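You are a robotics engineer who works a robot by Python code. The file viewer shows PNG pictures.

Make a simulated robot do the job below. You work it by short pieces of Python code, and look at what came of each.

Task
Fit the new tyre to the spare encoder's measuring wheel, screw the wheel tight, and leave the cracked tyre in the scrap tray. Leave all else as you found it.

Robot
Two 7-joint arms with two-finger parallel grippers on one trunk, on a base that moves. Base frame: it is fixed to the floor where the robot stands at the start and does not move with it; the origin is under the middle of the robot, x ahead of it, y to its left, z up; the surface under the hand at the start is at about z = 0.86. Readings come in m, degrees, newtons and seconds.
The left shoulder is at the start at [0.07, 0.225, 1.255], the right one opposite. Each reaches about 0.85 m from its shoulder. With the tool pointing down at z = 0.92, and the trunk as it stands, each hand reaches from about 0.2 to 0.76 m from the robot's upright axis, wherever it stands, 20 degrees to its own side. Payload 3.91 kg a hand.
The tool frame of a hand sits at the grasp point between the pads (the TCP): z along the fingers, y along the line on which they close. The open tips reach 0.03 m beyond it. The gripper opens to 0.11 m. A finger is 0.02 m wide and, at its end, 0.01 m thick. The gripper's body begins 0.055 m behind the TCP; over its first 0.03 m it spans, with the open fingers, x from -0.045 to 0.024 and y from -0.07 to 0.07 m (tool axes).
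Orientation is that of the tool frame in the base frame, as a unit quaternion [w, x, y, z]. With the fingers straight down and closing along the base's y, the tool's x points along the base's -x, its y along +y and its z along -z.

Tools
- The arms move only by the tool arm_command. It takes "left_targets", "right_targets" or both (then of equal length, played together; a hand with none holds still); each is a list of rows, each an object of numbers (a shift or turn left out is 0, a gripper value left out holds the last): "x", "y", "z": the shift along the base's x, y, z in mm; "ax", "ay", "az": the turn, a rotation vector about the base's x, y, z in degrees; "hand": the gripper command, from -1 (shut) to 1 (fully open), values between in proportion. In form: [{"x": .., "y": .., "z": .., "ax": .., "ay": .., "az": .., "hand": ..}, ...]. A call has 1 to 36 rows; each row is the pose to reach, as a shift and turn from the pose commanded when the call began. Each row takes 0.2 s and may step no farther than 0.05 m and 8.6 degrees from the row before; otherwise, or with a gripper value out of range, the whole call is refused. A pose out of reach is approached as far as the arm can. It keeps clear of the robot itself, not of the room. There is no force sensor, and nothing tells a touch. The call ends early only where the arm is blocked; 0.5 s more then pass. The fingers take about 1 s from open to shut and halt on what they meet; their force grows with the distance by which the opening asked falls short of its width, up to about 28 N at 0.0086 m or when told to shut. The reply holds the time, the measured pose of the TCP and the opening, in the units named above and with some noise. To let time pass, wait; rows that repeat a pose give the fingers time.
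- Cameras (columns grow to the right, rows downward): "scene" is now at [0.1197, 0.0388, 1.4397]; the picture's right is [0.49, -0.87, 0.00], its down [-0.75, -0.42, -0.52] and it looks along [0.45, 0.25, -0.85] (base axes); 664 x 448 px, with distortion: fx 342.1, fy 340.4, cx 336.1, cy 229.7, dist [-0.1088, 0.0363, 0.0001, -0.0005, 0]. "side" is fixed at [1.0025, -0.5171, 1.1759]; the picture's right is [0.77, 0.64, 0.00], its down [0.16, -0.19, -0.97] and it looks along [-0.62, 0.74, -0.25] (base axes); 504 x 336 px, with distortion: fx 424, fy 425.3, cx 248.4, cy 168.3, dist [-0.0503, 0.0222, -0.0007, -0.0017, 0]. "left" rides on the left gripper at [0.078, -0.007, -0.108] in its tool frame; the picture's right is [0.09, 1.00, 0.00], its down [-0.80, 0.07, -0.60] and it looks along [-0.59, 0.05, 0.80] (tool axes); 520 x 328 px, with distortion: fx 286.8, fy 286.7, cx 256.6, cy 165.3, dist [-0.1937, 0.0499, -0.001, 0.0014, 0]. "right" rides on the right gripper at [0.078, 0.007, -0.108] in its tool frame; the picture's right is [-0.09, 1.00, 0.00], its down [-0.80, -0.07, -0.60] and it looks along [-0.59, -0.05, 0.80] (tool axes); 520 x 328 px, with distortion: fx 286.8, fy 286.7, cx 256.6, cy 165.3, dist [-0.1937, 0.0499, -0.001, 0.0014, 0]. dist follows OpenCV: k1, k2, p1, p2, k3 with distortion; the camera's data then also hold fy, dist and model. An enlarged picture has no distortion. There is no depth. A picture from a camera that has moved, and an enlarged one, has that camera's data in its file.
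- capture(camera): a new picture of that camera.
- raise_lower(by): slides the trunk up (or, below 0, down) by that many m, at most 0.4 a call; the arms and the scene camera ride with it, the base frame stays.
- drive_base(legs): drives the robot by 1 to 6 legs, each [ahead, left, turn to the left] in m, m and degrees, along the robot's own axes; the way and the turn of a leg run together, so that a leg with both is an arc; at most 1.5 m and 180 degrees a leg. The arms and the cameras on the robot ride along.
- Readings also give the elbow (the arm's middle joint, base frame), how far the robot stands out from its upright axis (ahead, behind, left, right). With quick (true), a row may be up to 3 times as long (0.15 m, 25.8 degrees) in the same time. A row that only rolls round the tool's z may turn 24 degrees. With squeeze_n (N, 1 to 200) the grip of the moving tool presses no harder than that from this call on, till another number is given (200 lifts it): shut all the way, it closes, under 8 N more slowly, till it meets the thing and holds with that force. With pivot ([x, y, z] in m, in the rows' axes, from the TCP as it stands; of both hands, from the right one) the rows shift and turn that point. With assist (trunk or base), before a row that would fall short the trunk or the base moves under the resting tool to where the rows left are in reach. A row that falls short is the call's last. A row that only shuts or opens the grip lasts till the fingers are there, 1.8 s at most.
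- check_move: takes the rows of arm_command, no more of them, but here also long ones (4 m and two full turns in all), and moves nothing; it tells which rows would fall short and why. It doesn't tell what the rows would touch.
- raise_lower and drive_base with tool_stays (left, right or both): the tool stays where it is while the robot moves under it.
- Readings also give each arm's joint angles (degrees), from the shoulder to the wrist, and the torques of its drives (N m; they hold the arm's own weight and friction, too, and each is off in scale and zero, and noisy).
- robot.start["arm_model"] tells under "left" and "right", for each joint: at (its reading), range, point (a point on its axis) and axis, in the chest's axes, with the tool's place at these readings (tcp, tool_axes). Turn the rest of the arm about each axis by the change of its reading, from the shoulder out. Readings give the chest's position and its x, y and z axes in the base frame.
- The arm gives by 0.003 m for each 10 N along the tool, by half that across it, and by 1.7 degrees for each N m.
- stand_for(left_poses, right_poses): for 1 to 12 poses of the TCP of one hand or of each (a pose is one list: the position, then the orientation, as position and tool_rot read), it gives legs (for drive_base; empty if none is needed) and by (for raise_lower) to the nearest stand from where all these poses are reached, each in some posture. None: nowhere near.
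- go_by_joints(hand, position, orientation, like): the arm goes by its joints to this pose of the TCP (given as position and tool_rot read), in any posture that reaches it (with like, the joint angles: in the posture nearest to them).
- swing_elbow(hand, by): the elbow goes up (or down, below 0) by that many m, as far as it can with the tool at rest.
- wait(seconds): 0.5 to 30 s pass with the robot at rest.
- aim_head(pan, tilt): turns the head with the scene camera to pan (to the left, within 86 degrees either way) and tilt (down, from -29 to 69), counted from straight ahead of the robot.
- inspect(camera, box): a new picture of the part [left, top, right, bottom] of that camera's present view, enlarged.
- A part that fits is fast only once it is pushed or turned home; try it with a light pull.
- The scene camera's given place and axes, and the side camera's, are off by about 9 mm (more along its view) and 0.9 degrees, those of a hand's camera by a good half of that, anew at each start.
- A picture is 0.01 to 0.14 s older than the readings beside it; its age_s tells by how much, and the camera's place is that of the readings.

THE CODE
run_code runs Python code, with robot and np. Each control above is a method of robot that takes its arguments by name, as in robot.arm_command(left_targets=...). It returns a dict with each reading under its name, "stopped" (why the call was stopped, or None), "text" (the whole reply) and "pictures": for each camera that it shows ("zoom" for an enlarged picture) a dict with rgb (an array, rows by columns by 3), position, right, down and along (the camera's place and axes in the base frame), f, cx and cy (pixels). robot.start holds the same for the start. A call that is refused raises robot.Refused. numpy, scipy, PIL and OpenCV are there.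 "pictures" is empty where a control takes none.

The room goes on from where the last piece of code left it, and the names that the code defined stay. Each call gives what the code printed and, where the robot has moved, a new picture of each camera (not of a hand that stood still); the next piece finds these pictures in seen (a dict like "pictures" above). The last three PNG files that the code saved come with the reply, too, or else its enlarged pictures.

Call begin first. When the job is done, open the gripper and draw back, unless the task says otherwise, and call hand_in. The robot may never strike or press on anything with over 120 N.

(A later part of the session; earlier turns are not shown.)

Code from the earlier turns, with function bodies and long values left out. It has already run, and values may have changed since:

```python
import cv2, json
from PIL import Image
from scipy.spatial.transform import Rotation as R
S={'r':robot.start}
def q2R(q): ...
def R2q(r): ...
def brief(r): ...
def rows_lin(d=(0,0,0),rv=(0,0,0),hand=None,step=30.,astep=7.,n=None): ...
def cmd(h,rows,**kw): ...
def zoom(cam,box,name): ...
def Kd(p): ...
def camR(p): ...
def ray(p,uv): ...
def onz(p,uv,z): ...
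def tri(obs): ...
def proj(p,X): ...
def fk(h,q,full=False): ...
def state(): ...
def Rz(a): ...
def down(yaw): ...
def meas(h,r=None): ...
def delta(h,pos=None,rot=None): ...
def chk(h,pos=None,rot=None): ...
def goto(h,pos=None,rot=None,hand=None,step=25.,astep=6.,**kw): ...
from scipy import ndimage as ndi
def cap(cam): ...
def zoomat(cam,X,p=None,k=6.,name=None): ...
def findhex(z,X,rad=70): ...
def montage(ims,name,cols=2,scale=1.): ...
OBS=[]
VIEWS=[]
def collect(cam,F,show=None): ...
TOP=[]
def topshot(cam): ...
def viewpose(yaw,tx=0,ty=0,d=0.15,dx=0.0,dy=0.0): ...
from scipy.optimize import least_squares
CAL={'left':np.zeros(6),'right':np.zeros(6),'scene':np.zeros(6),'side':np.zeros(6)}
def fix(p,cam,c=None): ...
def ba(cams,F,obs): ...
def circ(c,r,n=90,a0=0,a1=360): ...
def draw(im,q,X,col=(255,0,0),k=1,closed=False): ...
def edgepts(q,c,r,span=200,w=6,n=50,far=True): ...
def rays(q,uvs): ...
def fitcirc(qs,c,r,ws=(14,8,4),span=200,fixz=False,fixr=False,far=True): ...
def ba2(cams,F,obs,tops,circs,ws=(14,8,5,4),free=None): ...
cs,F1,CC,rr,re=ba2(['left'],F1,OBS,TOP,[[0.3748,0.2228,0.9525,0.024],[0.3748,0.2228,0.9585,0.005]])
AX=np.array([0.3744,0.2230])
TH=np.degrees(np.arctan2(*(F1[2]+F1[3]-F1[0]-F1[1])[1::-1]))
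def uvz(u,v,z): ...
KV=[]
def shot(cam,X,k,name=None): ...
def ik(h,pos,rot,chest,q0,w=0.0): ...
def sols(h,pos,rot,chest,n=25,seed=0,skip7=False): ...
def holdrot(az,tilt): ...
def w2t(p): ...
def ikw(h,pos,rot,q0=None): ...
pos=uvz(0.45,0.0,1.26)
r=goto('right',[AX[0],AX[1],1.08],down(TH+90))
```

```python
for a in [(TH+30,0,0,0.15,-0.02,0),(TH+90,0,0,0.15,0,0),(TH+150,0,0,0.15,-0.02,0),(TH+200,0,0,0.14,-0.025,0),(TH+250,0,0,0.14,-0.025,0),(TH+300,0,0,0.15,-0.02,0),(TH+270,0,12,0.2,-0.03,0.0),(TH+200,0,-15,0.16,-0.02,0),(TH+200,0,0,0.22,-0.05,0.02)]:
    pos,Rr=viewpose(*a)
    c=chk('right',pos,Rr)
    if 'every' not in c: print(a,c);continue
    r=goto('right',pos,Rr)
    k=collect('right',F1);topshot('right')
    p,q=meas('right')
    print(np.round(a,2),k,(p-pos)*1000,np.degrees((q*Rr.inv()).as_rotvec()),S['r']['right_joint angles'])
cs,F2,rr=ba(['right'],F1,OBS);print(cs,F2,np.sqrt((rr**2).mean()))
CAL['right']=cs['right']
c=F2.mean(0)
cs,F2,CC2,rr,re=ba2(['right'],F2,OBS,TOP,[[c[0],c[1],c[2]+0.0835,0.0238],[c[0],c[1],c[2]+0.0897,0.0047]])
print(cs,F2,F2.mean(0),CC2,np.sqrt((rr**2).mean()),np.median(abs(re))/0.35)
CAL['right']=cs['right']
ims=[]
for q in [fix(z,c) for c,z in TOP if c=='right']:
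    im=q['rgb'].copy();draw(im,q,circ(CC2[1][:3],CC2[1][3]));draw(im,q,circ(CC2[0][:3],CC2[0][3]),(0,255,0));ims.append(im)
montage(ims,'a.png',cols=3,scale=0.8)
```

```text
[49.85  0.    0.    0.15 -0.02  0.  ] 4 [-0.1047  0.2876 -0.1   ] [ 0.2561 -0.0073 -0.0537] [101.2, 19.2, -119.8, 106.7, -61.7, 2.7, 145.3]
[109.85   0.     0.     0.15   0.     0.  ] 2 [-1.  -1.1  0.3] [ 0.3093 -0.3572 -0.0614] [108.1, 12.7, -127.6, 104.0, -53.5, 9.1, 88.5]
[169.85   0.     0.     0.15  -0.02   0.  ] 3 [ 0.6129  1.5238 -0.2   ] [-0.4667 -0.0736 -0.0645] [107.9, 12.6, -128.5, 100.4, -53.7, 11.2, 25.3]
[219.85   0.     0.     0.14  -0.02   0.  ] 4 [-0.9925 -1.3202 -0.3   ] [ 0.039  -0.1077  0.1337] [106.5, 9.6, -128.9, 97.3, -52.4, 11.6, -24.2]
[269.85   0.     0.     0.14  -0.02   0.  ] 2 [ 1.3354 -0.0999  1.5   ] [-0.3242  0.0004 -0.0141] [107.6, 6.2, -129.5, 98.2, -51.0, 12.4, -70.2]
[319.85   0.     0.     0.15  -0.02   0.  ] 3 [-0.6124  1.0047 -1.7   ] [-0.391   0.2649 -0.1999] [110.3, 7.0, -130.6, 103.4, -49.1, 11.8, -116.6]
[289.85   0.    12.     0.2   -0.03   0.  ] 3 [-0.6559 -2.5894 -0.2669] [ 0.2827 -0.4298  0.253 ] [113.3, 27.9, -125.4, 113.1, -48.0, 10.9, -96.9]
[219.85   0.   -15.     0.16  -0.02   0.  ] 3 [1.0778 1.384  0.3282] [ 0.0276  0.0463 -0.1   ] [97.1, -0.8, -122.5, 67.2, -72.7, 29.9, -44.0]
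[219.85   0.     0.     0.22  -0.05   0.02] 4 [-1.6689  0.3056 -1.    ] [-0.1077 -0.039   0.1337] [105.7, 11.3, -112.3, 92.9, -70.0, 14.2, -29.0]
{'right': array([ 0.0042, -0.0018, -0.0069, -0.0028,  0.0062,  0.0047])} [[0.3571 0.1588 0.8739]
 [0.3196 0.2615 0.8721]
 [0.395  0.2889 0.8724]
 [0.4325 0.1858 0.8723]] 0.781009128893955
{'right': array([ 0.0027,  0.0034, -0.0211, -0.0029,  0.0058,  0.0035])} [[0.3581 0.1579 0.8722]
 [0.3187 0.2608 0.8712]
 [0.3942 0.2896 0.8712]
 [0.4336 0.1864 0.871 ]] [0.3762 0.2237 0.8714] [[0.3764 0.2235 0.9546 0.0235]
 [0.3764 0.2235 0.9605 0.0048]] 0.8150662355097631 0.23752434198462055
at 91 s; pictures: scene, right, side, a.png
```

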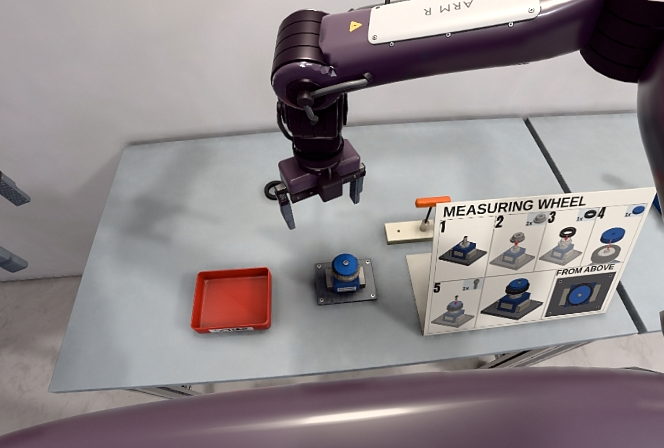

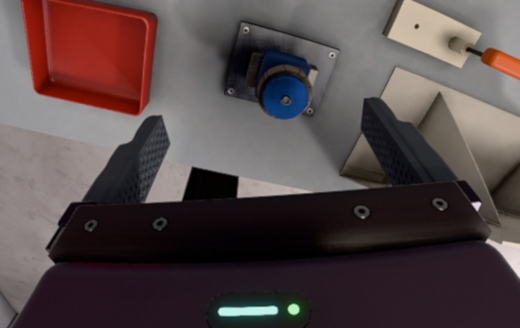

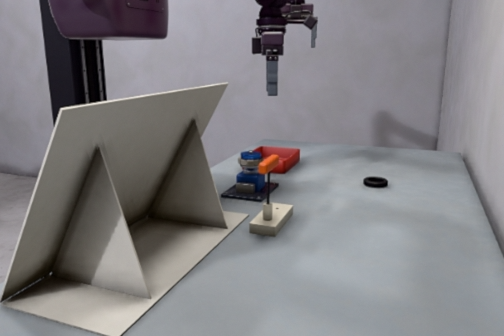

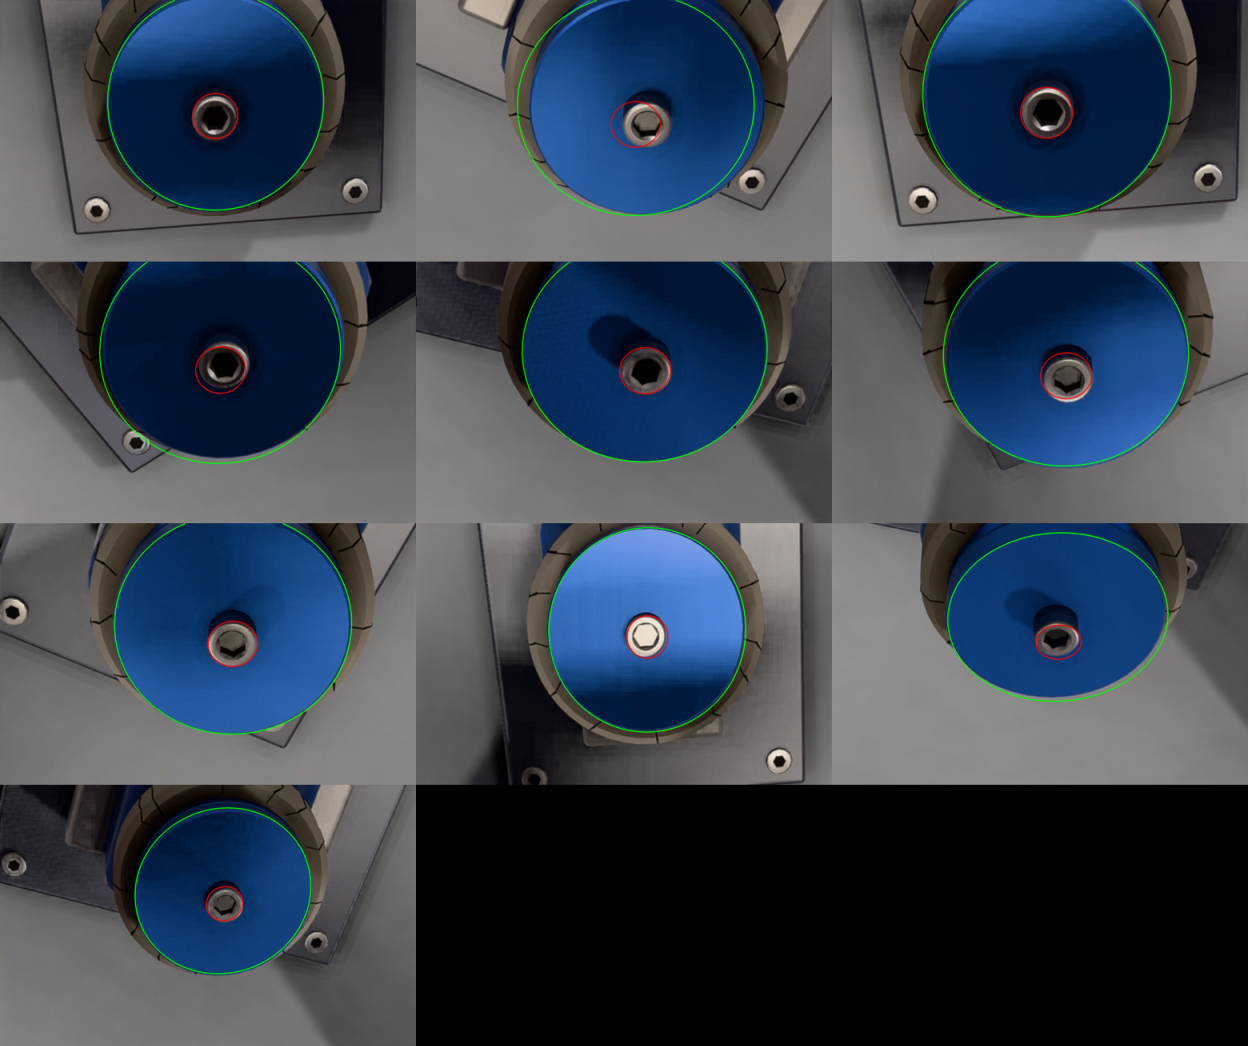

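```python
r=goto('right',[0.3763,0.2236,1.055],down(TH+320));state()
n0=len(VIEWS);t0=len(TOP)
def rollrows(a,step=20,hand=None):
    n=int(np.ceil(abs(a)/step)); return rows_lin((0,0,0),(0,0,a),hand,n=n)
for i in range(6):
    if i: cmd('right',rollrows(-58))
    k=collect('right',F2);topshot('right')
    r=S['r'];print(k,r['right_position'],r['right_tool_rot'],r['right_joint angles'],r['chest position'])
for i in range(2):
    cmd('right',rollrows(116))
    k=collect('right',F2);topshot('right')
    r=S['r'];print(k,r['right_position'],r['right_tool_rot'],r['right_joint angles'],r['chest position'])
ims=[]
for q in [fix(z,c) for c,z in TOP[t0:]]:
    im=q['rgb'].copy();draw(im,q,circ(CC2[1][:3],CC2[1][3]));draw(im,q,circ(CC2[0][:3],CC2[0][3]),(0,255,0));ims.append(im)
    x,m=fitcirc([q],CC2[0][:3],CC2[0][3],ws=(20,10,4),fixz=True);print(x,m)
montage(ims,'a.png',cols=3,scale=0.8)
```

```text
3 [0.3782, 0.2246, 1.0567] [-0.003, 0.177, 0.984, -0.003] [112.3, 9.3, -132.4, 103.5, -48.1, 13.6, -139.2] [-0.0387, 0.1251, 1.4005]
3 [0.3769, 0.2246, 1.0559] [-0.001, 0.631, 0.776, -0.004] [104.9, 14.5, -123.2, 102.1, -58.6, 8.4, -86.5] [-0.0386, 0.125, 1.4005]
3 [0.3774, 0.2239, 1.057] [0.0, 0.928, 0.372, 0.0] [98.5, 18.1, -115.2, 101.2, -66.1, 3.5, -32.1] [-0.0384, 0.1255, 1.4013]
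3 [0.3771, 0.2234, 1.0555] [-0.001, 0.992, -0.125, 0.003] [96.1, 19.6, -111.2, 101.4, -70.0, 1.3, 25.1] [-0.0392, 0.1252, 1.3958]
2 [0.3788, 0.224, 1.056] [0.002, 0.807, -0.591, 0.003] [95.8, 19.2, -110.0, 100.7, -71.5, 1.9, 82.9] [-0.0392, 0.1242, 1.3903]
3 [0.3764, 0.2236, 1.0568] [-0.002, -0.421, 0.907, -0.002] [95.8, 19.3, -110.2, 100.8, -71.3, 2.0, 140.7] [-0.0394, 0.1244, 1.3928]
3 [0.3777, 0.223, 1.0573] [0.0, 0.992, -0.125, 0.0] [109.5, 13.5, -126.0, 104.2, -55.4, 11.0, 32.0] [-0.0397, 0.1244, 1.3897]
3 [0.3762, 0.224, 1.0551] [-0.002, 0.631, 0.775, -0.002] [111.3, 11.9, -128.8, 104.3, -52.2, 12.4, -82.6] [-0.0393, 0.1242, 1.3909]
[0.3764 0.2228 0.9546 0.0236] 0.028242933574510604
[0.3767 0.2226 0.9546 0.023 ] 0.08191484279859718
[0.3743 0.223  0.9546 0.0235] 0.018862153615697985
[0.3752 0.2238 0.9546 0.0233] 0.12358003101033133
[0.3755 0.2244 0.9546 0.0235] 0.08057530369042984
[0.3758 0.224  0.9546 0.0236] 0.03341521755937521
[0.3762 0.2242 0.9546 0.0234] 0.10012014756110611
[0.3769 0.2241 0.9546 0.025 ] 0.10406514961022566
at 110 s; pictures: scene, right, side, a.png
```

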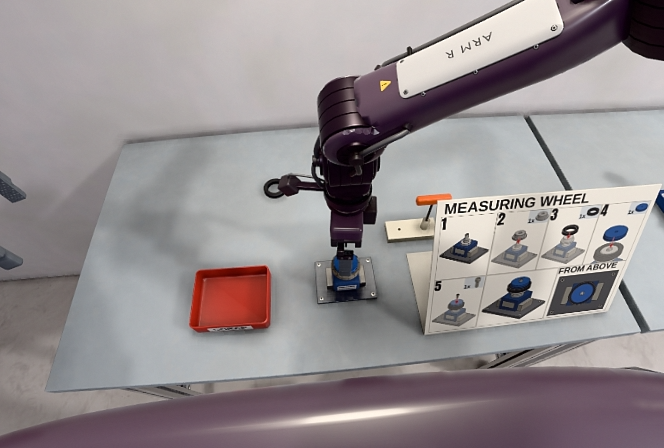

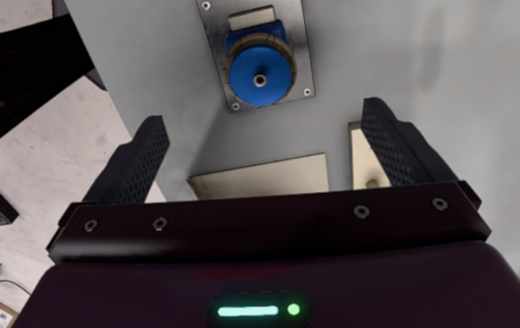

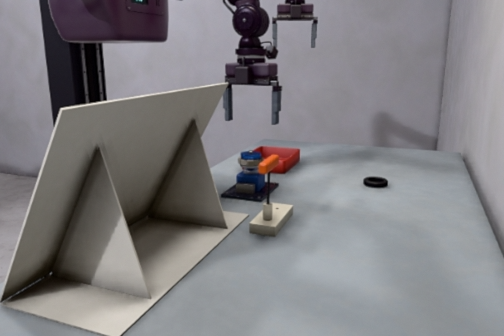

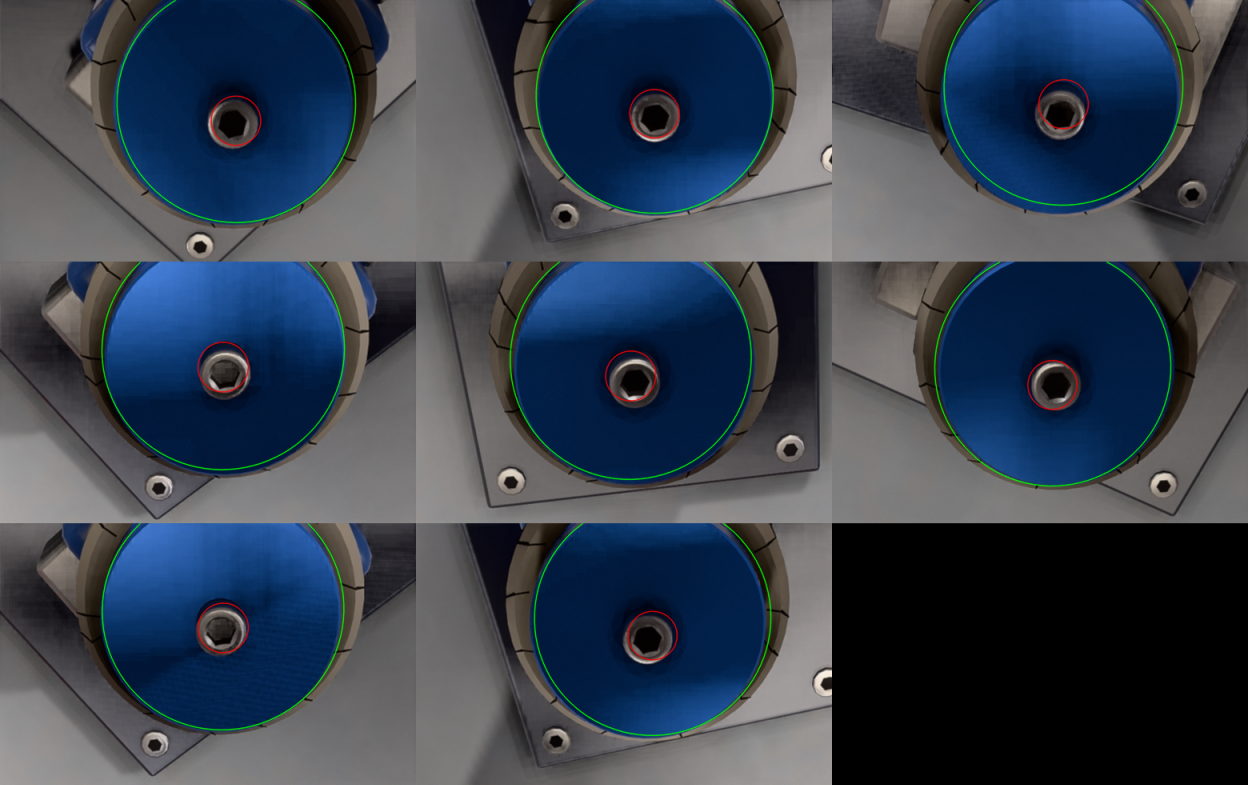

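```python
cmd('right',rollrows(-116))
for i in range(9):
    r=state(); z=shot('right',[0.376,0.2236,0.955],5)
    x,m=fitcirc([z],CC2[0][:3],0.0236,ws=(25,12,5),fixz=True,fixr=True)
    print(r['t'],r['right_position'],r['chest position'],z['position'],z['along'],x[:2],round(m,2))
```

```text
111.7 [0.3773, 0.2242, 1.0561] [-0.0401, 0.1244, 1.39] [0.4466 0.2036 1.1671] [-0.5611  0.1924 -0.8051] [0.375  0.2236] 0.13
112.2 [0.3773, 0.2243, 1.0562] [-0.0401, 0.1244, 1.39] [0.4466 0.2038 1.1672] [-0.5611  0.192  -0.8051] [0.3748 0.2236] 0.09
112.7 [0.3773, 0.2243, 1.0562] [-0.0401, 0.1244, 1.39] [0.4466 0.2037 1.1672] [-0.5612  0.192  -0.8051] [0.3748 0.2236] 0.09
113.2 [0.3773, 0.2243, 1.0562] [-0.0401, 0.1244, 1.39] [0.4466 0.2037 1.1671] [-0.5612  0.1921 -0.8051] [0.3748 0.2236] 0.08
113.7 [0.3773, 0.2243, 1.0562] [-0.0401, 0.1244, 1.39] [0.4466 0.2037 1.1671] [-0.5612  0.1921 -0.8051] [0.3748 0.2236] 0.09
114.2 [0.3773, 0.2243, 1.0562] [-0.0401, 0.1244, 1.39] [0.4466 0.2037 1.1672] [-0.5612  0.1921 -0.8051] [0.3748 0.2236] 0.08
114.7 [0.3773, 0.2243, 1.0562] [-0.0401, 0.1244, 1.39] [0.4466 0.2037 1.1671] [-0.5612  0.1921 -0.8051] [0.3748 0.2236] 0.08
115.2 [0.3773, 0.2243, 1.0562] [-0.0401, 0.1244, 1.39] [0.4466 0.2037 1.1671] [-0.5612  0.1921 -0.8051] [0.3748 0.2236] 0.09
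115.8 [0.3773, 0.2243, 1.0562] [-0.0401, 0.1244, 1.39] [0.4466 0.2037 1.1672] [-0.5612  0.1921 -0.8051] [0.3747 0.2236] 0.08
at 116 s; pictures: scene, right, side, 343_zoom.png, 346_zoom.png, 349_zoom.png
```

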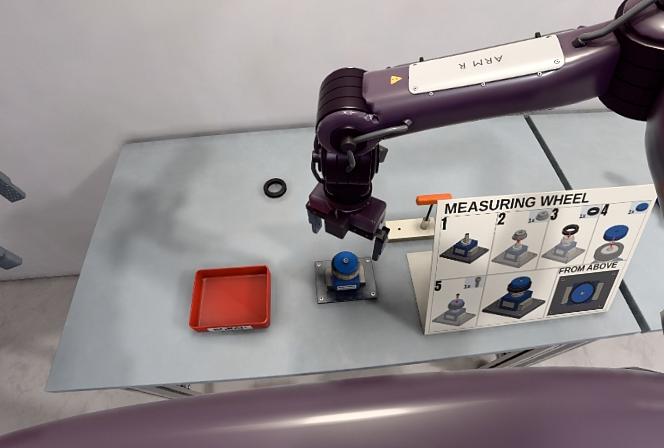

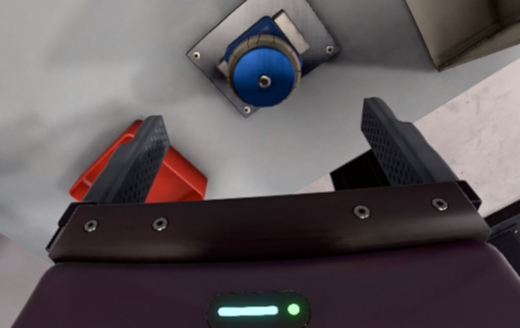

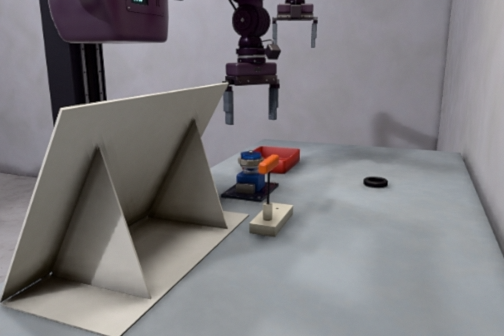

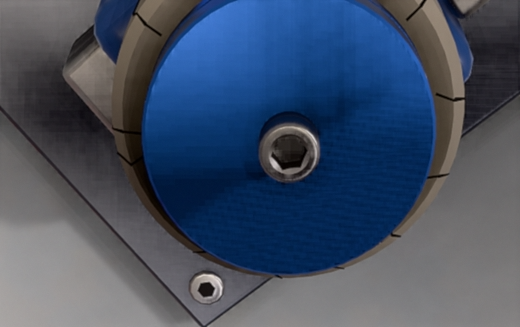

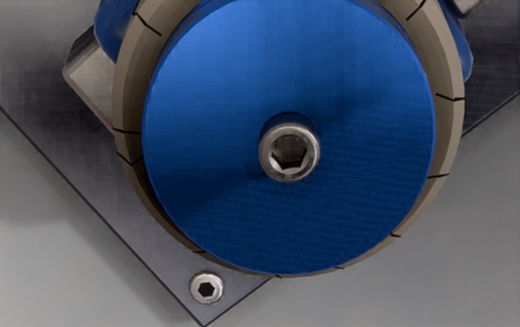

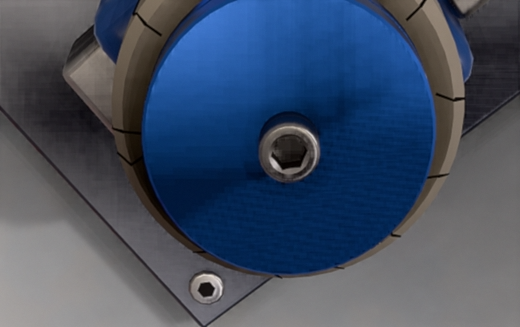

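```python
def state(s=0.5):
    r=robot.wait(seconds=s);S['r']=r;return r
OBS_old=list(OBS);TOP_old=list(TOP);OBS.clear();TOP.clear()
for a in [(TH+150,0,0,0.15,-0.02,0),(TH+90,0,0,0.15,0,0),(TH+30,0,0,0.15,-0.02,0),(TH+90,0,0,0.22,0,0),(TH+200,0,0,0.11,-0.025,0),(TH+250,0,0,0.14,-0.025,0),(TH+300,0,0,0.12,-0.02,0),(TH+270,0,12,0.2,-0.03,0.0),(TH+200,0,-15,0.16,-0.02,0),(TH+200,0,0,0.22,-0.05,0.02),(TH+200,-12,0,0.15,-0.02,0.0)]:
    pos,Rr=viewpose(*a)
    c=chk('right',pos,Rr)
    if 'every' not in c: print(a,c);continue
    r=goto('right',pos,Rr);state(1.5)
    k=collect('right',F2);topshot('right')
    p,q=meas('right')
    print(np.round(a,2),k,(p-pos)*1000,np.degrees((q*Rr.inv()).as_rotvec()),S['r']['right_joint angles'])
cs,F2,rr=ba(['right'],F1,OBS);print(cs,F2,np.sqrt((rr**2).mean()))
CAL['right']=cs['right']
c=F2.mean(0)
cs,F2,CC2,rr,re=ba2(['right'],F2,OBS,TOP,[[c[0],c[1],c[2]+0.0835,0.0238],[c[0],c[1],c[2]+0.0897,0.0047]])
print(cs,F2,F2.mean(0),CC2,np.sqrt((rr**2).mean()),np.median(abs(re))/0.35)
CAL['right']=cs['right']
ims=[]
for q in [fix(z,c) for c,z in TOP if c=='right']:
    im=q['rgb'].copy();draw(im,q,circ(CC2[1][:3],CC2[1][3]));draw(im,q,circ(CC2[0][:3],CC2[0][3]),(0,255,0));ims.append(im)
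montage(ims,'a.png',cols=3,scale=0.8)
```

```text
[169.85   0.     0.     0.15  -0.02   0.  ] 3 [ 1.3129 -1.5762 -0.2   ] [-0.1445 -0.3323 -0.1787] [98.3, 19.9, -114.0, 99.7, -67.9, 3.8, 18.9]
[109.85   0.     0.     0.15   0.     0.  ] 2 [1.2 0.6 0.1] [-0.     -0.      0.2577] [93.7, 20.0, -108.6, 100.9, -72.2, 0.0, 80.0]
[49.85  0.    0.    0.15 -0.02  0.  ] 4 [-1.8047  0.9876  0.1   ] [-0.0556 -0.1522 -0.0537] [93.3, 22.6, -108.2, 106.0, -72.9, -1.9, 142.6]
[109.85   0.     0.     0.22   0.     0.  ] 2 [-1.  -0.4 -1.3] [ 0.1317  0.1876 -0.0614] [109.5, 19.7, -113.5, 107.0, -68.5, 12.7, 86.0]
[219.85   0.     0.     0.11  -0.02   0.  ] 4 [1.2075 0.0798 1.8   ] [0.1764 0.1858 0.026 ] [104.8, 8.0, -131.3, 95.2, -49.4, 11.3, -24.3]
[269.85   0.     0.     0.14  -0.02   0.  ] 3 [-0.6646 -0.5999  1.    ] [ 0.0002  0.1621 -0.1762] [109.2, 6.3, -130.2, 99.4, -49.8, 13.2, -69.0]
[319.85   0.     0.     0.12  -0.02   0.  ] 3 [-0.7124  1.0047 -2.1   ] [-0.0683  0.147  -0.0924] [107.1, 6.6, -131.2, 101.9, -48.6, 9.2, -117.7]
[289.85   0.    12.     0.2   -0.03   0.  ] 3 [ 1.1441 -0.7894 -0.1669] [-0.007  -0.2263  0.189 ] [113.6, 28.4, -123.8, 112.9, -49.9, 12.1, -97.0]
[219.85   0.   -15.     0.16  -0.02   0.  ] 3 [-1.1222  0.684   0.3282] [ 0.0948 -0.4285  0.0026] [97.2, 0.5, -120.0, 68.8, -74.7, 28.0, -43.8]
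[219.85   0.     0.     0.22  -0.05   0.02] 4 [-1.8689 -0.2944 -0.2   ] [ 0.0687  0.1468 -0.0817] [106.7, 11.7, -111.4, 93.3, -71.0, 15.3, -29.0]
[219.85 -12.     0.     0.15  -0.02   0.  ] 2 [0.3307 1.2417 0.2779] [-0.1606  0.2351 -0.2798] [102.5, -0.6, -120.5, 92.0, -70.5, 7.8, -19.6]
{'right': array([-0.0028, -0.0164,  0.0108, -0.0001,  0.0049, -0.0005])} [[0.356  0.1585 0.8718]
 [0.3192 0.2634 0.8701]
 [0.3968 0.2896 0.8704]
 [0.433  0.1844 0.8718]] 0.8212797383358825
{'right': array([-0.0046, -0.0216,  0.0237,  0.    ,  0.0046, -0.001 ])} [[0.3549 0.1589 0.8731]
 [0.3196 0.2642 0.8705]
 [0.3975 0.2894 0.8709]
 [0.4322 0.1835 0.872 ]] [0.3761 0.224  0.8716] [[0.3757 0.2237 0.9535 0.024 ]
 [0.3757 0.2239 0.9604 0.0047]] 0.8721459067079858 0.18605025689839808
at 162 s; pictures: scene, right, side, a.png
```

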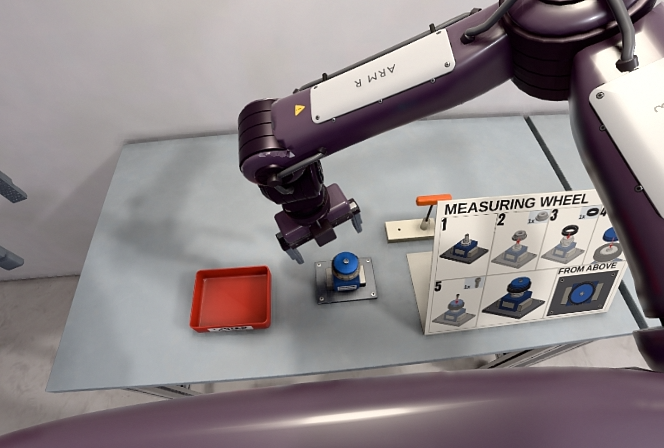

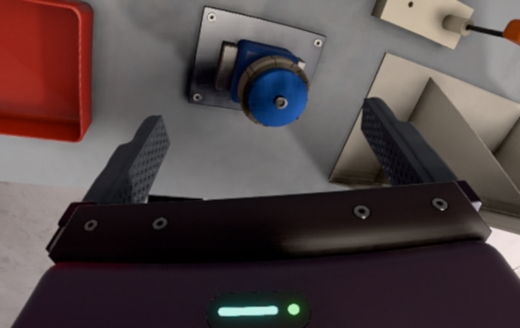

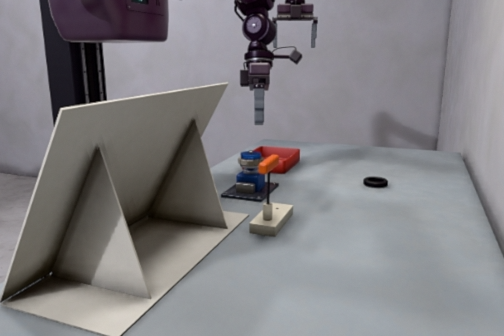

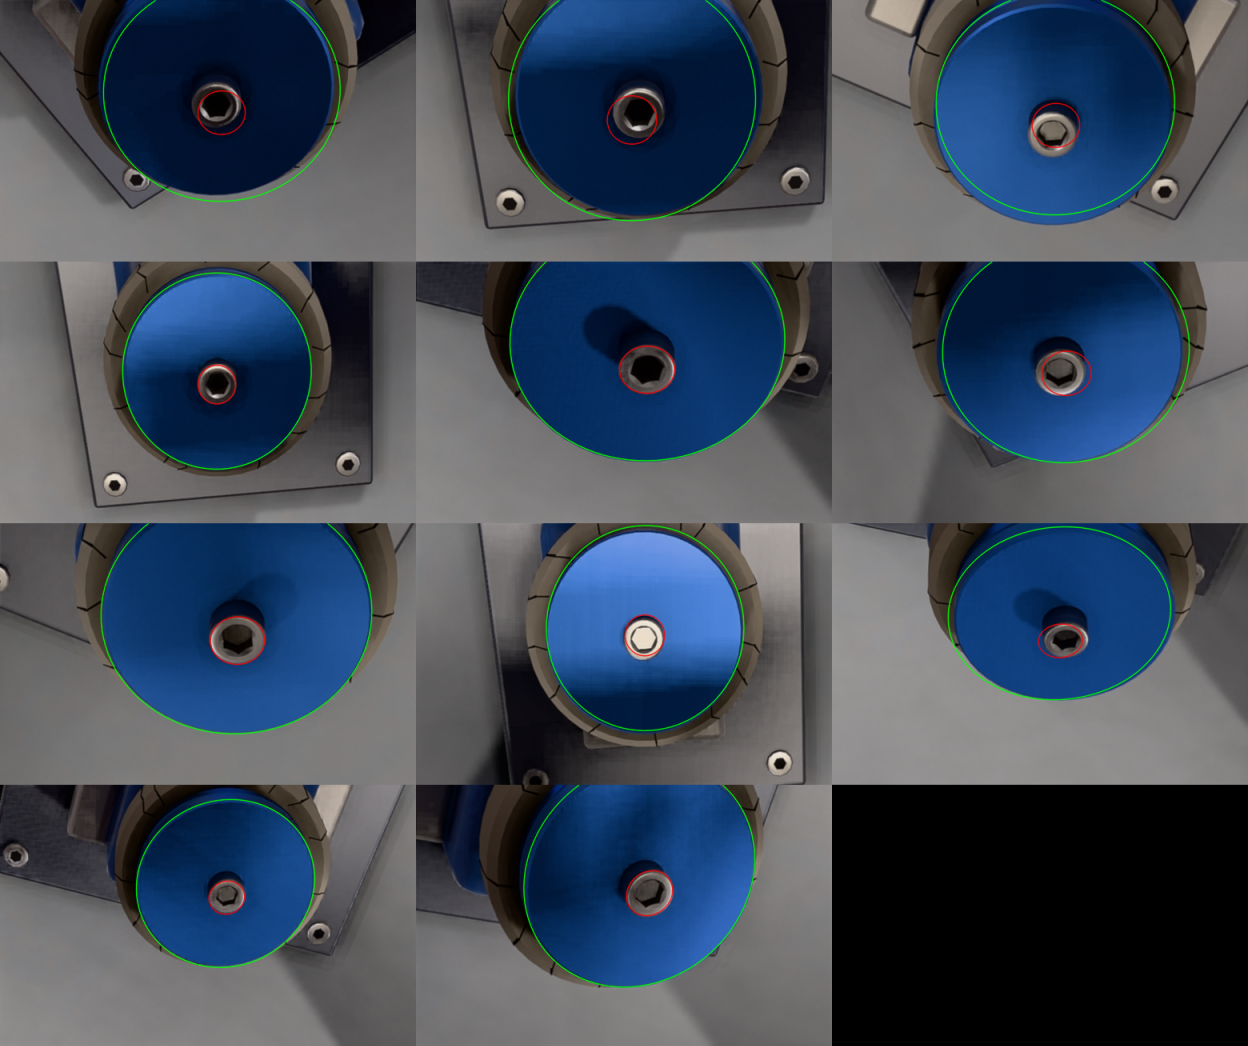

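```python
def plate(c,th):
    u=np.array([np.cos(np.radians(th)),np.sin(np.radians(th)),0]);v=np.array([-u[1],u[0],0])
    return np.array([c-0.041*u-0.056*v,c-0.041*u+0.056*v,c+0.041*u+0.056*v,c+0.041*u-0.056*v])
FM=plate(np.array([0.3755,0.2235,0.8700]),TH)
def pnp(cam,obs,z,F,circs,c0,prior=1.0):
    x=c0.copy()
    for w in (20,10,5,4):
        q=fix(z,cam,x);E=[]
        if w<20:
            for k,c in enumerate(circs):
                if k==1 and w>5: continue
                e=edgepts(q,c[:3],c[3],200,w,n=30)
                if len(e):E.append((c,e))
        def res(x):
            out=[]
            for _,v,j,zz,uv in obs:
                q=fix(zz,cam,x); dist=np.linalg.norm(F[j]-q['position'])
                out+=list((proj(q,F[j])[0]-uv)*dist/zz['f']*1000)
            q=fix(z,cam,x);o=q['position']
            for c,e in E:
                Vv=rays(q,e);P=o+Vv*((c[2]-o[2])/Vv[:,2])[:,None]; out+=list((np.hypot(P[:,0]-c[0],P[:,1]-c[1])-c[3])*1000*0.35)
            out+=list((x-c0)[:3]/0.01*0.05*prior*(10 if w==20 else 1))+list((x-c0)[3:]/0.005*0.05*prior)
            return np.array(out)
        s=least_squares(res,x,loss='soft_l1',f_scale=0.1,x_scale=1e-3);x=s.x
    return x,s.fun[:2*len(obs)]
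circs=[np.array([0.3755,0.2235,0.8700+0.0835,0.0238]),np.array([0.3755,0.2235,0.87+0.0897,0.0047])]
vs=sorted(set(o[1] for o in OBS))
for v,(c,z) in zip(vs,TOP):
    ob=[o for o in OBS if o[1]==v]
    x,f=pnp('right',ob,z,FM,circs,np.array([0,0,0,-0.002,0.005,0.002]))
    print(v,len(ob),np.degrees(x[:3]).round(2),(x[3:]*1000).round(1),np.abs(f).max().round(2),VIEWS[v][2]['right_joint angles'])
print('left')
vs=sorted(set(o[1] for o in OBS_old if o[0]=='left'))
FL=plate(np.array([0.3744,0.2230,0.8677]),TH);cl=[np.array([0.3744,0.223,0.9512,0.0238]),np.array([0.3744,0.223,0.9574,0.0047])]
for v,(c,z) in zip(vs,TOP_old):
    ob=[o for o in OBS_old if o[1]==v]
    x,f=pnp('left',ob,z,FL,cl,CAL['left'])
    print(v,len(ob),np.degrees(x[:3]).round(2),(x[3:]*1000).round(1),np.abs(f).max().round(2),VIEWS[v][2]['left_joint angles'])
```

```text
26 3 [-0.2  -0.41 -0.35] [-0.   6.3 -1.3] 0.07 [98.3, 19.9, -114.0, 99.7, -67.9, 3.8, 18.9]
27 2 [-0.27 -0.23 -0.23] [-2.9  5.1 -0.6] 0.03 [93.7, 20.0, -108.6, 100.9, -72.2, 0.0, 80.0]
28 4 [-0.18 -0.3  -0.19] [-1.7  2.2 -0.3] 0.05 [93.3, 22.6, -108.2, 106.0, -72.9, -1.9, 142.6]
29 2 [-0.23 -0.27 -0.33] [-1.1  4.  -0.3] 0.02 [109.5, 19.7, -113.5, 107.0, -68.5, 12.7, 86.0]
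30 4 [-0.24 -0.17 -0.3 ] [-2.8  4.8 -0.7] 0.06 [104.8, 8.0, -131.3, 95.2, -49.4, 11.3, -24.3]
31 3 [-0.21 -0.16 -0.36] [-1.9  5.1 -0.5] 0.03 [109.2, 6.3, -130.2, 99.4, -49.8, 13.2, -69.0]
32 3 [-0.34 -0.26 -0.4 ] [-3.1  4.4 -1.5] 0.05 [107.1, 6.6, -131.2, 101.9, -48.6, 9.2, -117.7]
33 3 [-0.12 -0.28 -0.33] [-2.   4.9 -0.7] 0.07 [113.6, 28.4, -123.8, 112.9, -49.9, 12.1, -97.0]
34 3 [-0.24 -0.12 -0.05] [-4.6  4.9 -1.3] 0.03 [97.2, 0.5, -120.0, 68.8, -74.7, 28.0, -43.8]
35 4 [-0.29 -0.3  -0.22] [-2.9  5.7 -0.9] 0.06 [106.7, 11.7, -111.4, 93.3, -71.0, 15.3, -29.0]
36 2 [-0.09 -0.3  -0.25] [-2.4  5.7 -0.6] 0.03 [102.5, -0.6, -120.5, 92.0, -70.5, 7.8, -19.6]
left
0 4 [-0.33 -0.16 -0.05] [ 3.4  3.3 -3.7] 0.05 [-49.0, 135.4, 29.3, 131.0, -50.6, 3.9, 162.4]
1 3 [-0.19 -0.07  0.09] [ 2.9  4.1 -3.5] 0.07 [-45.9, 135.3, 27.4, 130.7, -50.0, 5.7, 111.3]
2 2 [-0.27 -0.11 -0.01] [ 3.2  3.6 -3.3] 0.05 [-47.2, 138.1, 25.3, 127.5, -46.9, 6.5, 60.1]
3 4 [-0.35 -0.18 -0.05] [ 3.6  3.2 -3.3] 0.03 [-49.9, 140.0, 28.5, 124.6, -47.3, 7.5, 11.3]
4 3 [-0.18 -0.17 -0.12] [ 3.8  3.8 -2.8] 0.14 [-51.1, 140.4, 32.8, 123.8, -50.1, 9.5, -27.6]
5 4 [-0.   -0.34 -0.06] [ 3.9  4.6 -1.8] 0.06 [-45.6, 137.8, 43.3, 142.5, -64.6, -4.2, 29.6]
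6 2 [-0.13 -0.01  0.23] [ 2.9  4.3 -4.2] 0.05 [-50.4, 109.5, 29.3, 115.9, -54.1, 18.8, 30.7]
7 4 [-0.28 -0.17 -0.07] [ 3.3  3.1 -2.9] 0.06 [-47.2, 124.9, 37.0, 117.1, -67.8, 28.1, 83.5]
at 162 s; pictures: none, as the robot has not moved
```

```python
def meancal(cam,OB,TP,F,circs,c0):
    vs=sorted(set(o[1] for o in OB if o[0]==cam));tp=[z for c,z in TP if c==cam];xs=[];Rs=[]
    for v,z in zip(vs,tp):
        x,f=pnp(cam,[o for o in OB if o[1]==v],z,F,circs,c0);xs.append(x);Rs.append((z,fix(z,cam,x)))
    xs=np.array(xs);rot=xs[:,:3].mean(0)
    A=[];b=[]
    for z,qt in Rs:
        X=circs[1][:3]; Xc=camR(qt).T@(X-qt['position'])   # true place of the screw head in camera axes
        qn=fix(z,cam,np.r_[rot,0,0,0])
        # pos + Rc t + Rn Xc = Xw
        A.append(np.c_[camR(z),-np.eye(3)]);b.append(-(qn['position']+camR(qn)@Xc))
    A=np.vstack(A);b=np.hstack(b)
    A=np.vstack([A,np.c_[np.eye(3)*0.25,np.zeros((3,3))]]);b=np.r_[b,0,0,0]
    s=np.linalg.lstsq(A,b,rcond=None)[0]
    return np.r_[rot,s[:3]],s[3:],((A@s-b)[:-3].reshape(-1,3)*1000).round(1)
c,X,e=meancal('right',OBS,TOP,FM,circs,np.array([0,0,0,-0.002,0.005,0.002]));print(c,X);print(e)
CAL['right']=c;HEAD_R=X
c,X,e=meancal('left',OBS_old,TOP_old,FL,cl,CAL['left']);print(c,X);print(e)
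CAL['left']=c
pos=uvz(0.50,0.03,1.12);print(chk('right',pos,down(TH+270)))
r=goto('right',pos,down(TH+270));state(1.0);brief(S['r']);print(S['r']['right_elbow'])
```

```text
[-0.0038 -0.0045 -0.0048 -0.0022  0.0045 -0.0008] [0.3761 0.2236 0.9595]
[[ 0.8  1.1 -1.2]
 [-1.  -1.  -0.1]
 [ 0.8  0.8  2. ]
 [ 0.2  0.3  0.9]
 [-0.2 -0.2  0. ]
 [-1.2  0.5  0.1]
 [ 0.1  0.4 -0.6]
 [-0.7 -0.2  0.2]
 [ 0.2 -1.6 -0.4]
 [ 0.9 -0.1 -0.8]
 [ 0.1 -0.  -0.1]]
[-0.0038 -0.0026 -0.0001  0.0034  0.0036 -0.003 ] [0.3745 0.223  0.9572]
[[ 0.1  0.2 -0.3]
 [-0.1  0.1 -0.4]
 [-0.1  0.1 -0.1]
 [-0.2  0.1  0. ]
 [ 0.1  0.2  0.2]
 [ 0.4 -0.1  1. ]
 [-0.5 -0.7 -0.8]
 [ 0.2  0.1  0.4]]
every row is in reach
t 166.0 stopped None
left [0.1941, 0.653, 1.2262] [0.001, 0.426, 0.905, -0.002] 0.1099 [-9.4, 122.6, 6.3, 111.3, -72.8, 28.1, 50.2]
right [0.4635, 0.1966, 1.1198] [0.0, 0.573, 0.819, 0.002] 0.11 [115.9, 19.9, -126.9, 95.9, -60.1, 21.2, -106.6]
[0.3733, -0.0645, 1.5072]
at 166 s; pictures: scene, right, side
```

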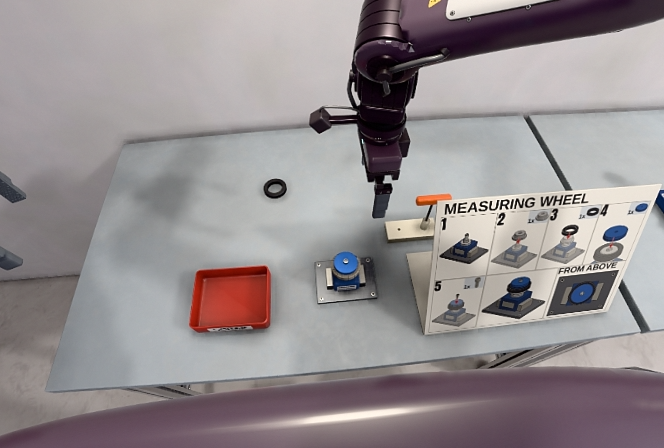

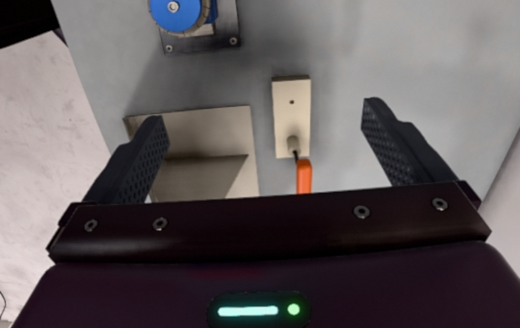

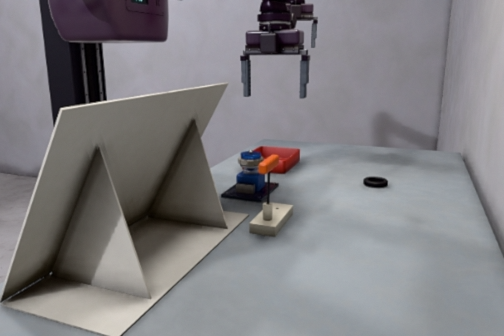

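```python
KR=[shot('right',[0.545,0.10,0.94],2.2)]
pos=uvz(0.56,-0.02,1.12);Rr=down(TH+180);print(chk('right',pos,Rr))
r=goto('right',uvz(0.56,0.02,1.12),down(TH+225))
r=goto('right',uvz(0.60,-0.07,1.10),Rr);state(1.0);brief(S['r']);print(S['r']['right_elbow'])
KR.append(shot('right',[0.545,0.08,0.96],2.0,'a.png'))
KR.append(shot('right',[0.54,0.10,0.89],3.5,'b.png'))
Image.fromarray(KR[0]['rgb']).save('c.png')
```

```text
every row is in reach
t 171.8 stopped None
left [0.1942, 0.653, 1.2262] [0.001, 0.426, 0.905, -0.002] 0.1099 [-9.2, 122.6, 6.2, 111.4, -72.8, 28.1, 50.1]
right [0.5856, 0.1393, 1.0999] [-0.002, 0.985, 0.172, 0.001] 0.11 [102.3, 24.0, -119.0, 67.6, -71.4, 19.2, -46.1]
[0.3957, -0.0734, 1.4401]
at 172 s; pictures: scene, right, side, a.png, b.png, c.png
```

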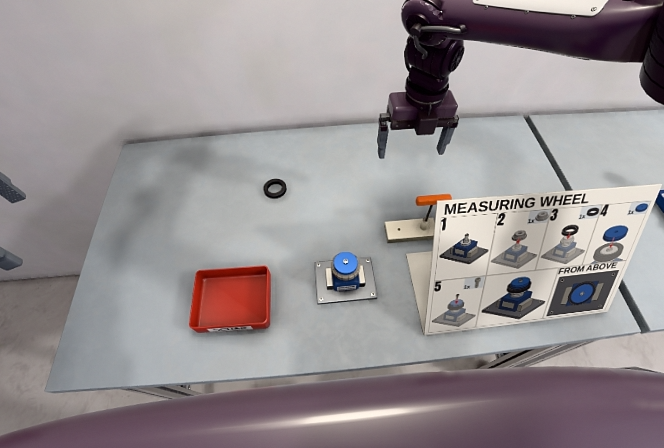

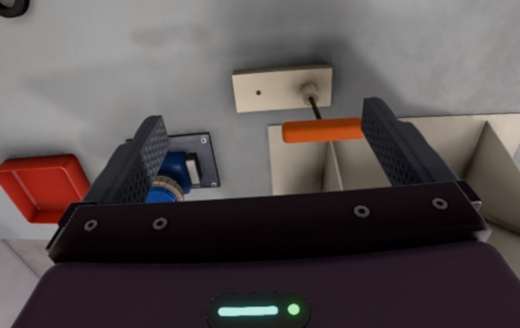

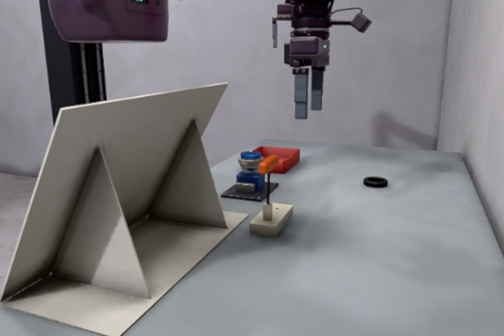

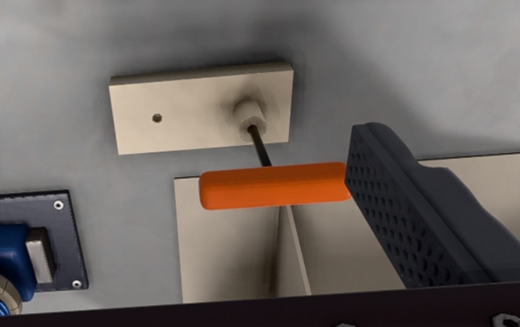

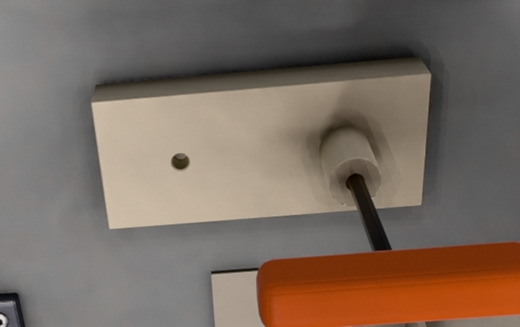

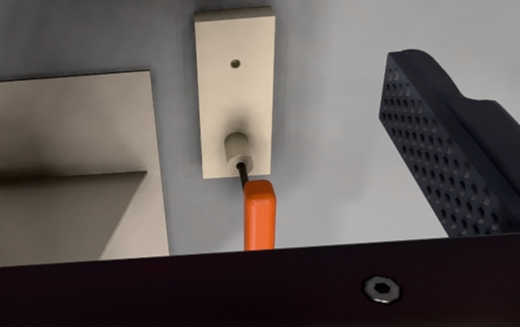

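```python
r=goto('right',uvz(0.60,-0.115,1.10),down(TH+180));state(1.0)
KR.append(shot('right',[0.548,0.08,0.96],2.4,'a.png'))
hole,e=tri([(KR[0],(235.3,63.8)),(KR[2],(180,161.2)),(KR[1],(157,118))]);print('hole',hole,w2t(hole),e)
slv,e=tri([(KR[0],(240.3,166)),(KR[2],(355.5,182)),(KR[1],(252,127.5))]);print('sleeve top',slv,w2t(slv),e)
print('hole by left',tri([(KV[1],(774.5-520,101.5)),(KV[3],(763.5-520,430-327))]))
def boxpts(c,hx,hy,hz,th=TH):
    u=np.array([np.cos(np.radians(th)),np.sin(np.radians(th)),0]);v=np.array([-u[1],u[0],0]);w=np.array([0,0,1.])
    E=[]
    for a in(-1,1):
        for b in(-1,1):
            E+=[[c+a*hx*u+b*hy*v-hz*w,c+a*hx*u+b*hy*v+hz*w],[c+a*hx*u+b*hz*w-hy*v,c+a*hx*u+b*hz*w+hy*v],[c+a*hy*v+b*hz*w-hx*u,c+a*hy*v+b*hz*w+hx*u]]
    return np.array(E)
# fit a box to the orange outline
def omask(q):
    h=cv2.cvtColor(q['rgb'],cv2.COLOR_RGB2HSV); m=(h[...,0]>3)&(h[...,0]<16)&(h[...,1]>150)&(h[...,2]>60)
    lab,n=ndi.label(m); return lab==(np.argmax(ndi.sum(m,lab,range(1,n+1)))+1)
sd=shot('side',[0.548,0.08,0.96],4)
from scipy.optimize import minimize
ims=[]
for q in [KR[0],KR[3],KV[2]]:
    im=q['rgb'].copy()
    for e in boxpts(np.array([slv[0],slv[1],0.992]),0.008,0.038,0.009): draw(im,q,e,(0,255,0))
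    draw(im,q,np.array([slv,[slv[0],slv[1],0.992]]),(0,255,255));ims.append(im)
montage(ims+[sd['rgb']],'b.png')
```

```text
hole [0.527  0.1291 0.882 ] [ 0.5395 -0.0575  0.882 ] [1.14, 0.55, 0.59]
sleeve top [0.5474 0.0731 0.9115] [ 0.5397 -0.1172  0.9115] [0.88, 0.94, 0.3]
hole by left (array([0.5241, 0.1323, 0.8858]), [1.39, 1.39])
at 174 s; pictures: scene, right, side, a.png, b.png
```

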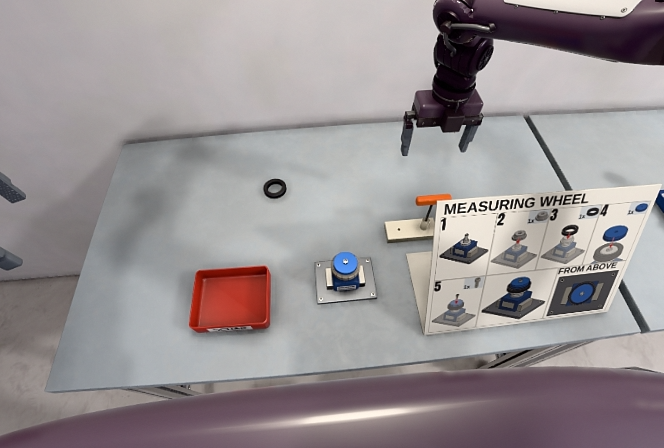

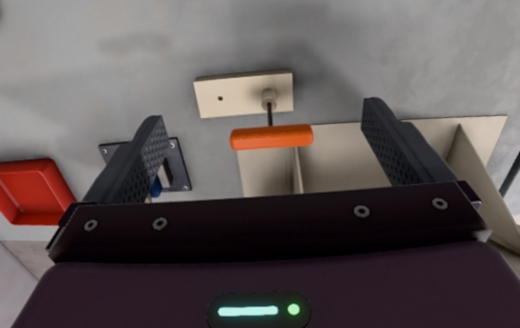

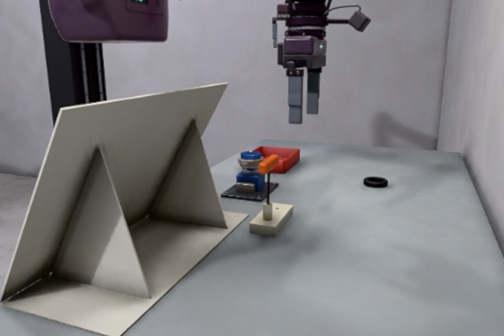

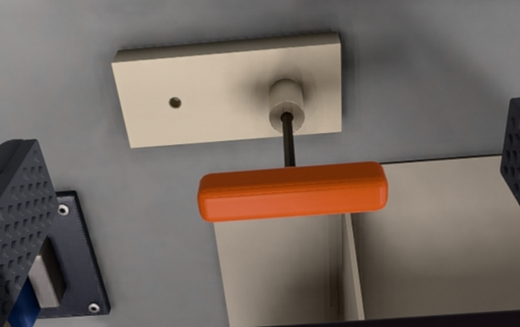

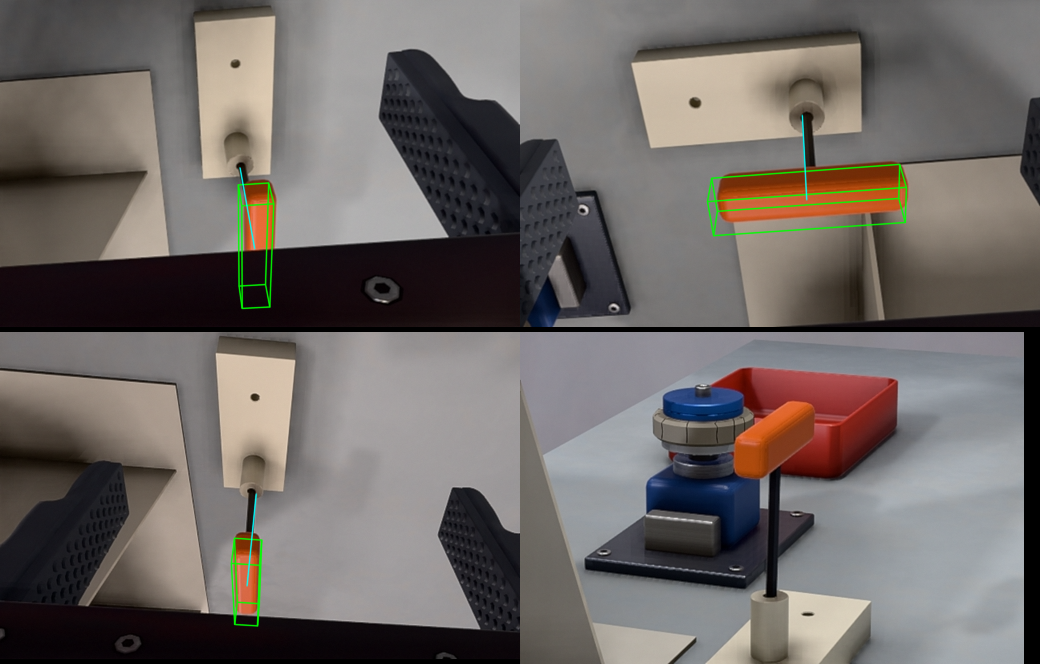

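```python
def outline(m):
    c=max(cv2.findContours(m.astype(np.uint8),cv2.RETR_EXTERNAL,cv2.CHAIN_APPROX_NONE)[0],key=len)[:,0].astype(float);return c
def rbox(c,hx,hy,hz,th,rad=0.003):
    u=np.array([np.cos(np.radians(th)),np.sin(np.radians(th)),0]);v=np.array([-u[1],u[0],0]);w=np.array([0,0,1.])
    S_=np.array([[np.cos(a)*np.cos(b),np.sin(a)*np.cos(b),np.sin(b)] for a in np.linspace(0,2*np.pi,12,endpoint=False) for b in np.linspace(-1.57,1.57,7)])*rad
    return np.vstack([c+a*(hx-rad)*u+b*(hy-rad)*v+d*(hz-rad)*w+S_ for a in(-1,1) for b in(-1,1) for d in(-1,1)])
data=[]
for q,ok in [(KR[0],lambda c:c[:,1]<245),(KR[1],lambda c:c[:,0]<340),(KR[3],lambda c:c[:,0]>0)]:
    c=outline(omask(q));c=c[ok(c)][::5];data.append((q,c))
def res(x):
    P=rbox(x[:3],x[3],x[4],x[5],x[6]*1000);out=[]
    for q,c in data:
        hull=cv2.convexHull(proj(q,P).astype(np.float32))
        out+=[cv2.pointPolygonTest(hull,(float(a),float(b)),True)-0.5 for a,b in c]
    return np.array(out+[(x[3]-0.008)*2000,(x[5]-0.009)*2000])
s=least_squares(res,[slv[0],slv[1],0.987,0.008,0.036,0.009,TH/1000],diff_step=None,jac=lambda x:np.array([(res(x+d)-res(x-d))/4e-4 for d in np.eye(7)*2e-4]).T,loss='soft_l1')
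print(s.x,w2t(s.x[:3]),np.abs(s.fun).mean());HND=s.x.copy()
r=goto('right',uvz(0.56,-0.02,1.10),down(TH+225),hand=0.0)
r=goto('right',uvz(0.543,-0.02,1.08),down(TH+270))
r=goto('right',uvz(0.543,-0.03,1.02),down(TH+270));state(1.0);brief(S['r']);print(S['r']['right_elbow'])
```

```text
[0.5501 0.0726 0.9895 0.0071 0.0379 0.0093 0.0195] [ 0.5421 -0.1185  0.9895] 1.135285307726282
t 180.0 stopped None
left [0.1941, 0.653, 1.2262] [0.001, 0.426, 0.905, -0.002] 0.1099 [-9.6, 122.4, 6.1, 111.4, -72.5, 27.7, 50.2]
right [0.521, 0.1543, 1.0205] [-0.001, 0.576, 0.818, 0.002] 0.0547 [98.3, 24.2, -125.4, 80.9, -58.9, 12.0, -122.2]
[0.3949, -0.0767, 1.4215]
at 180 s; pictures: scene, right, side
```

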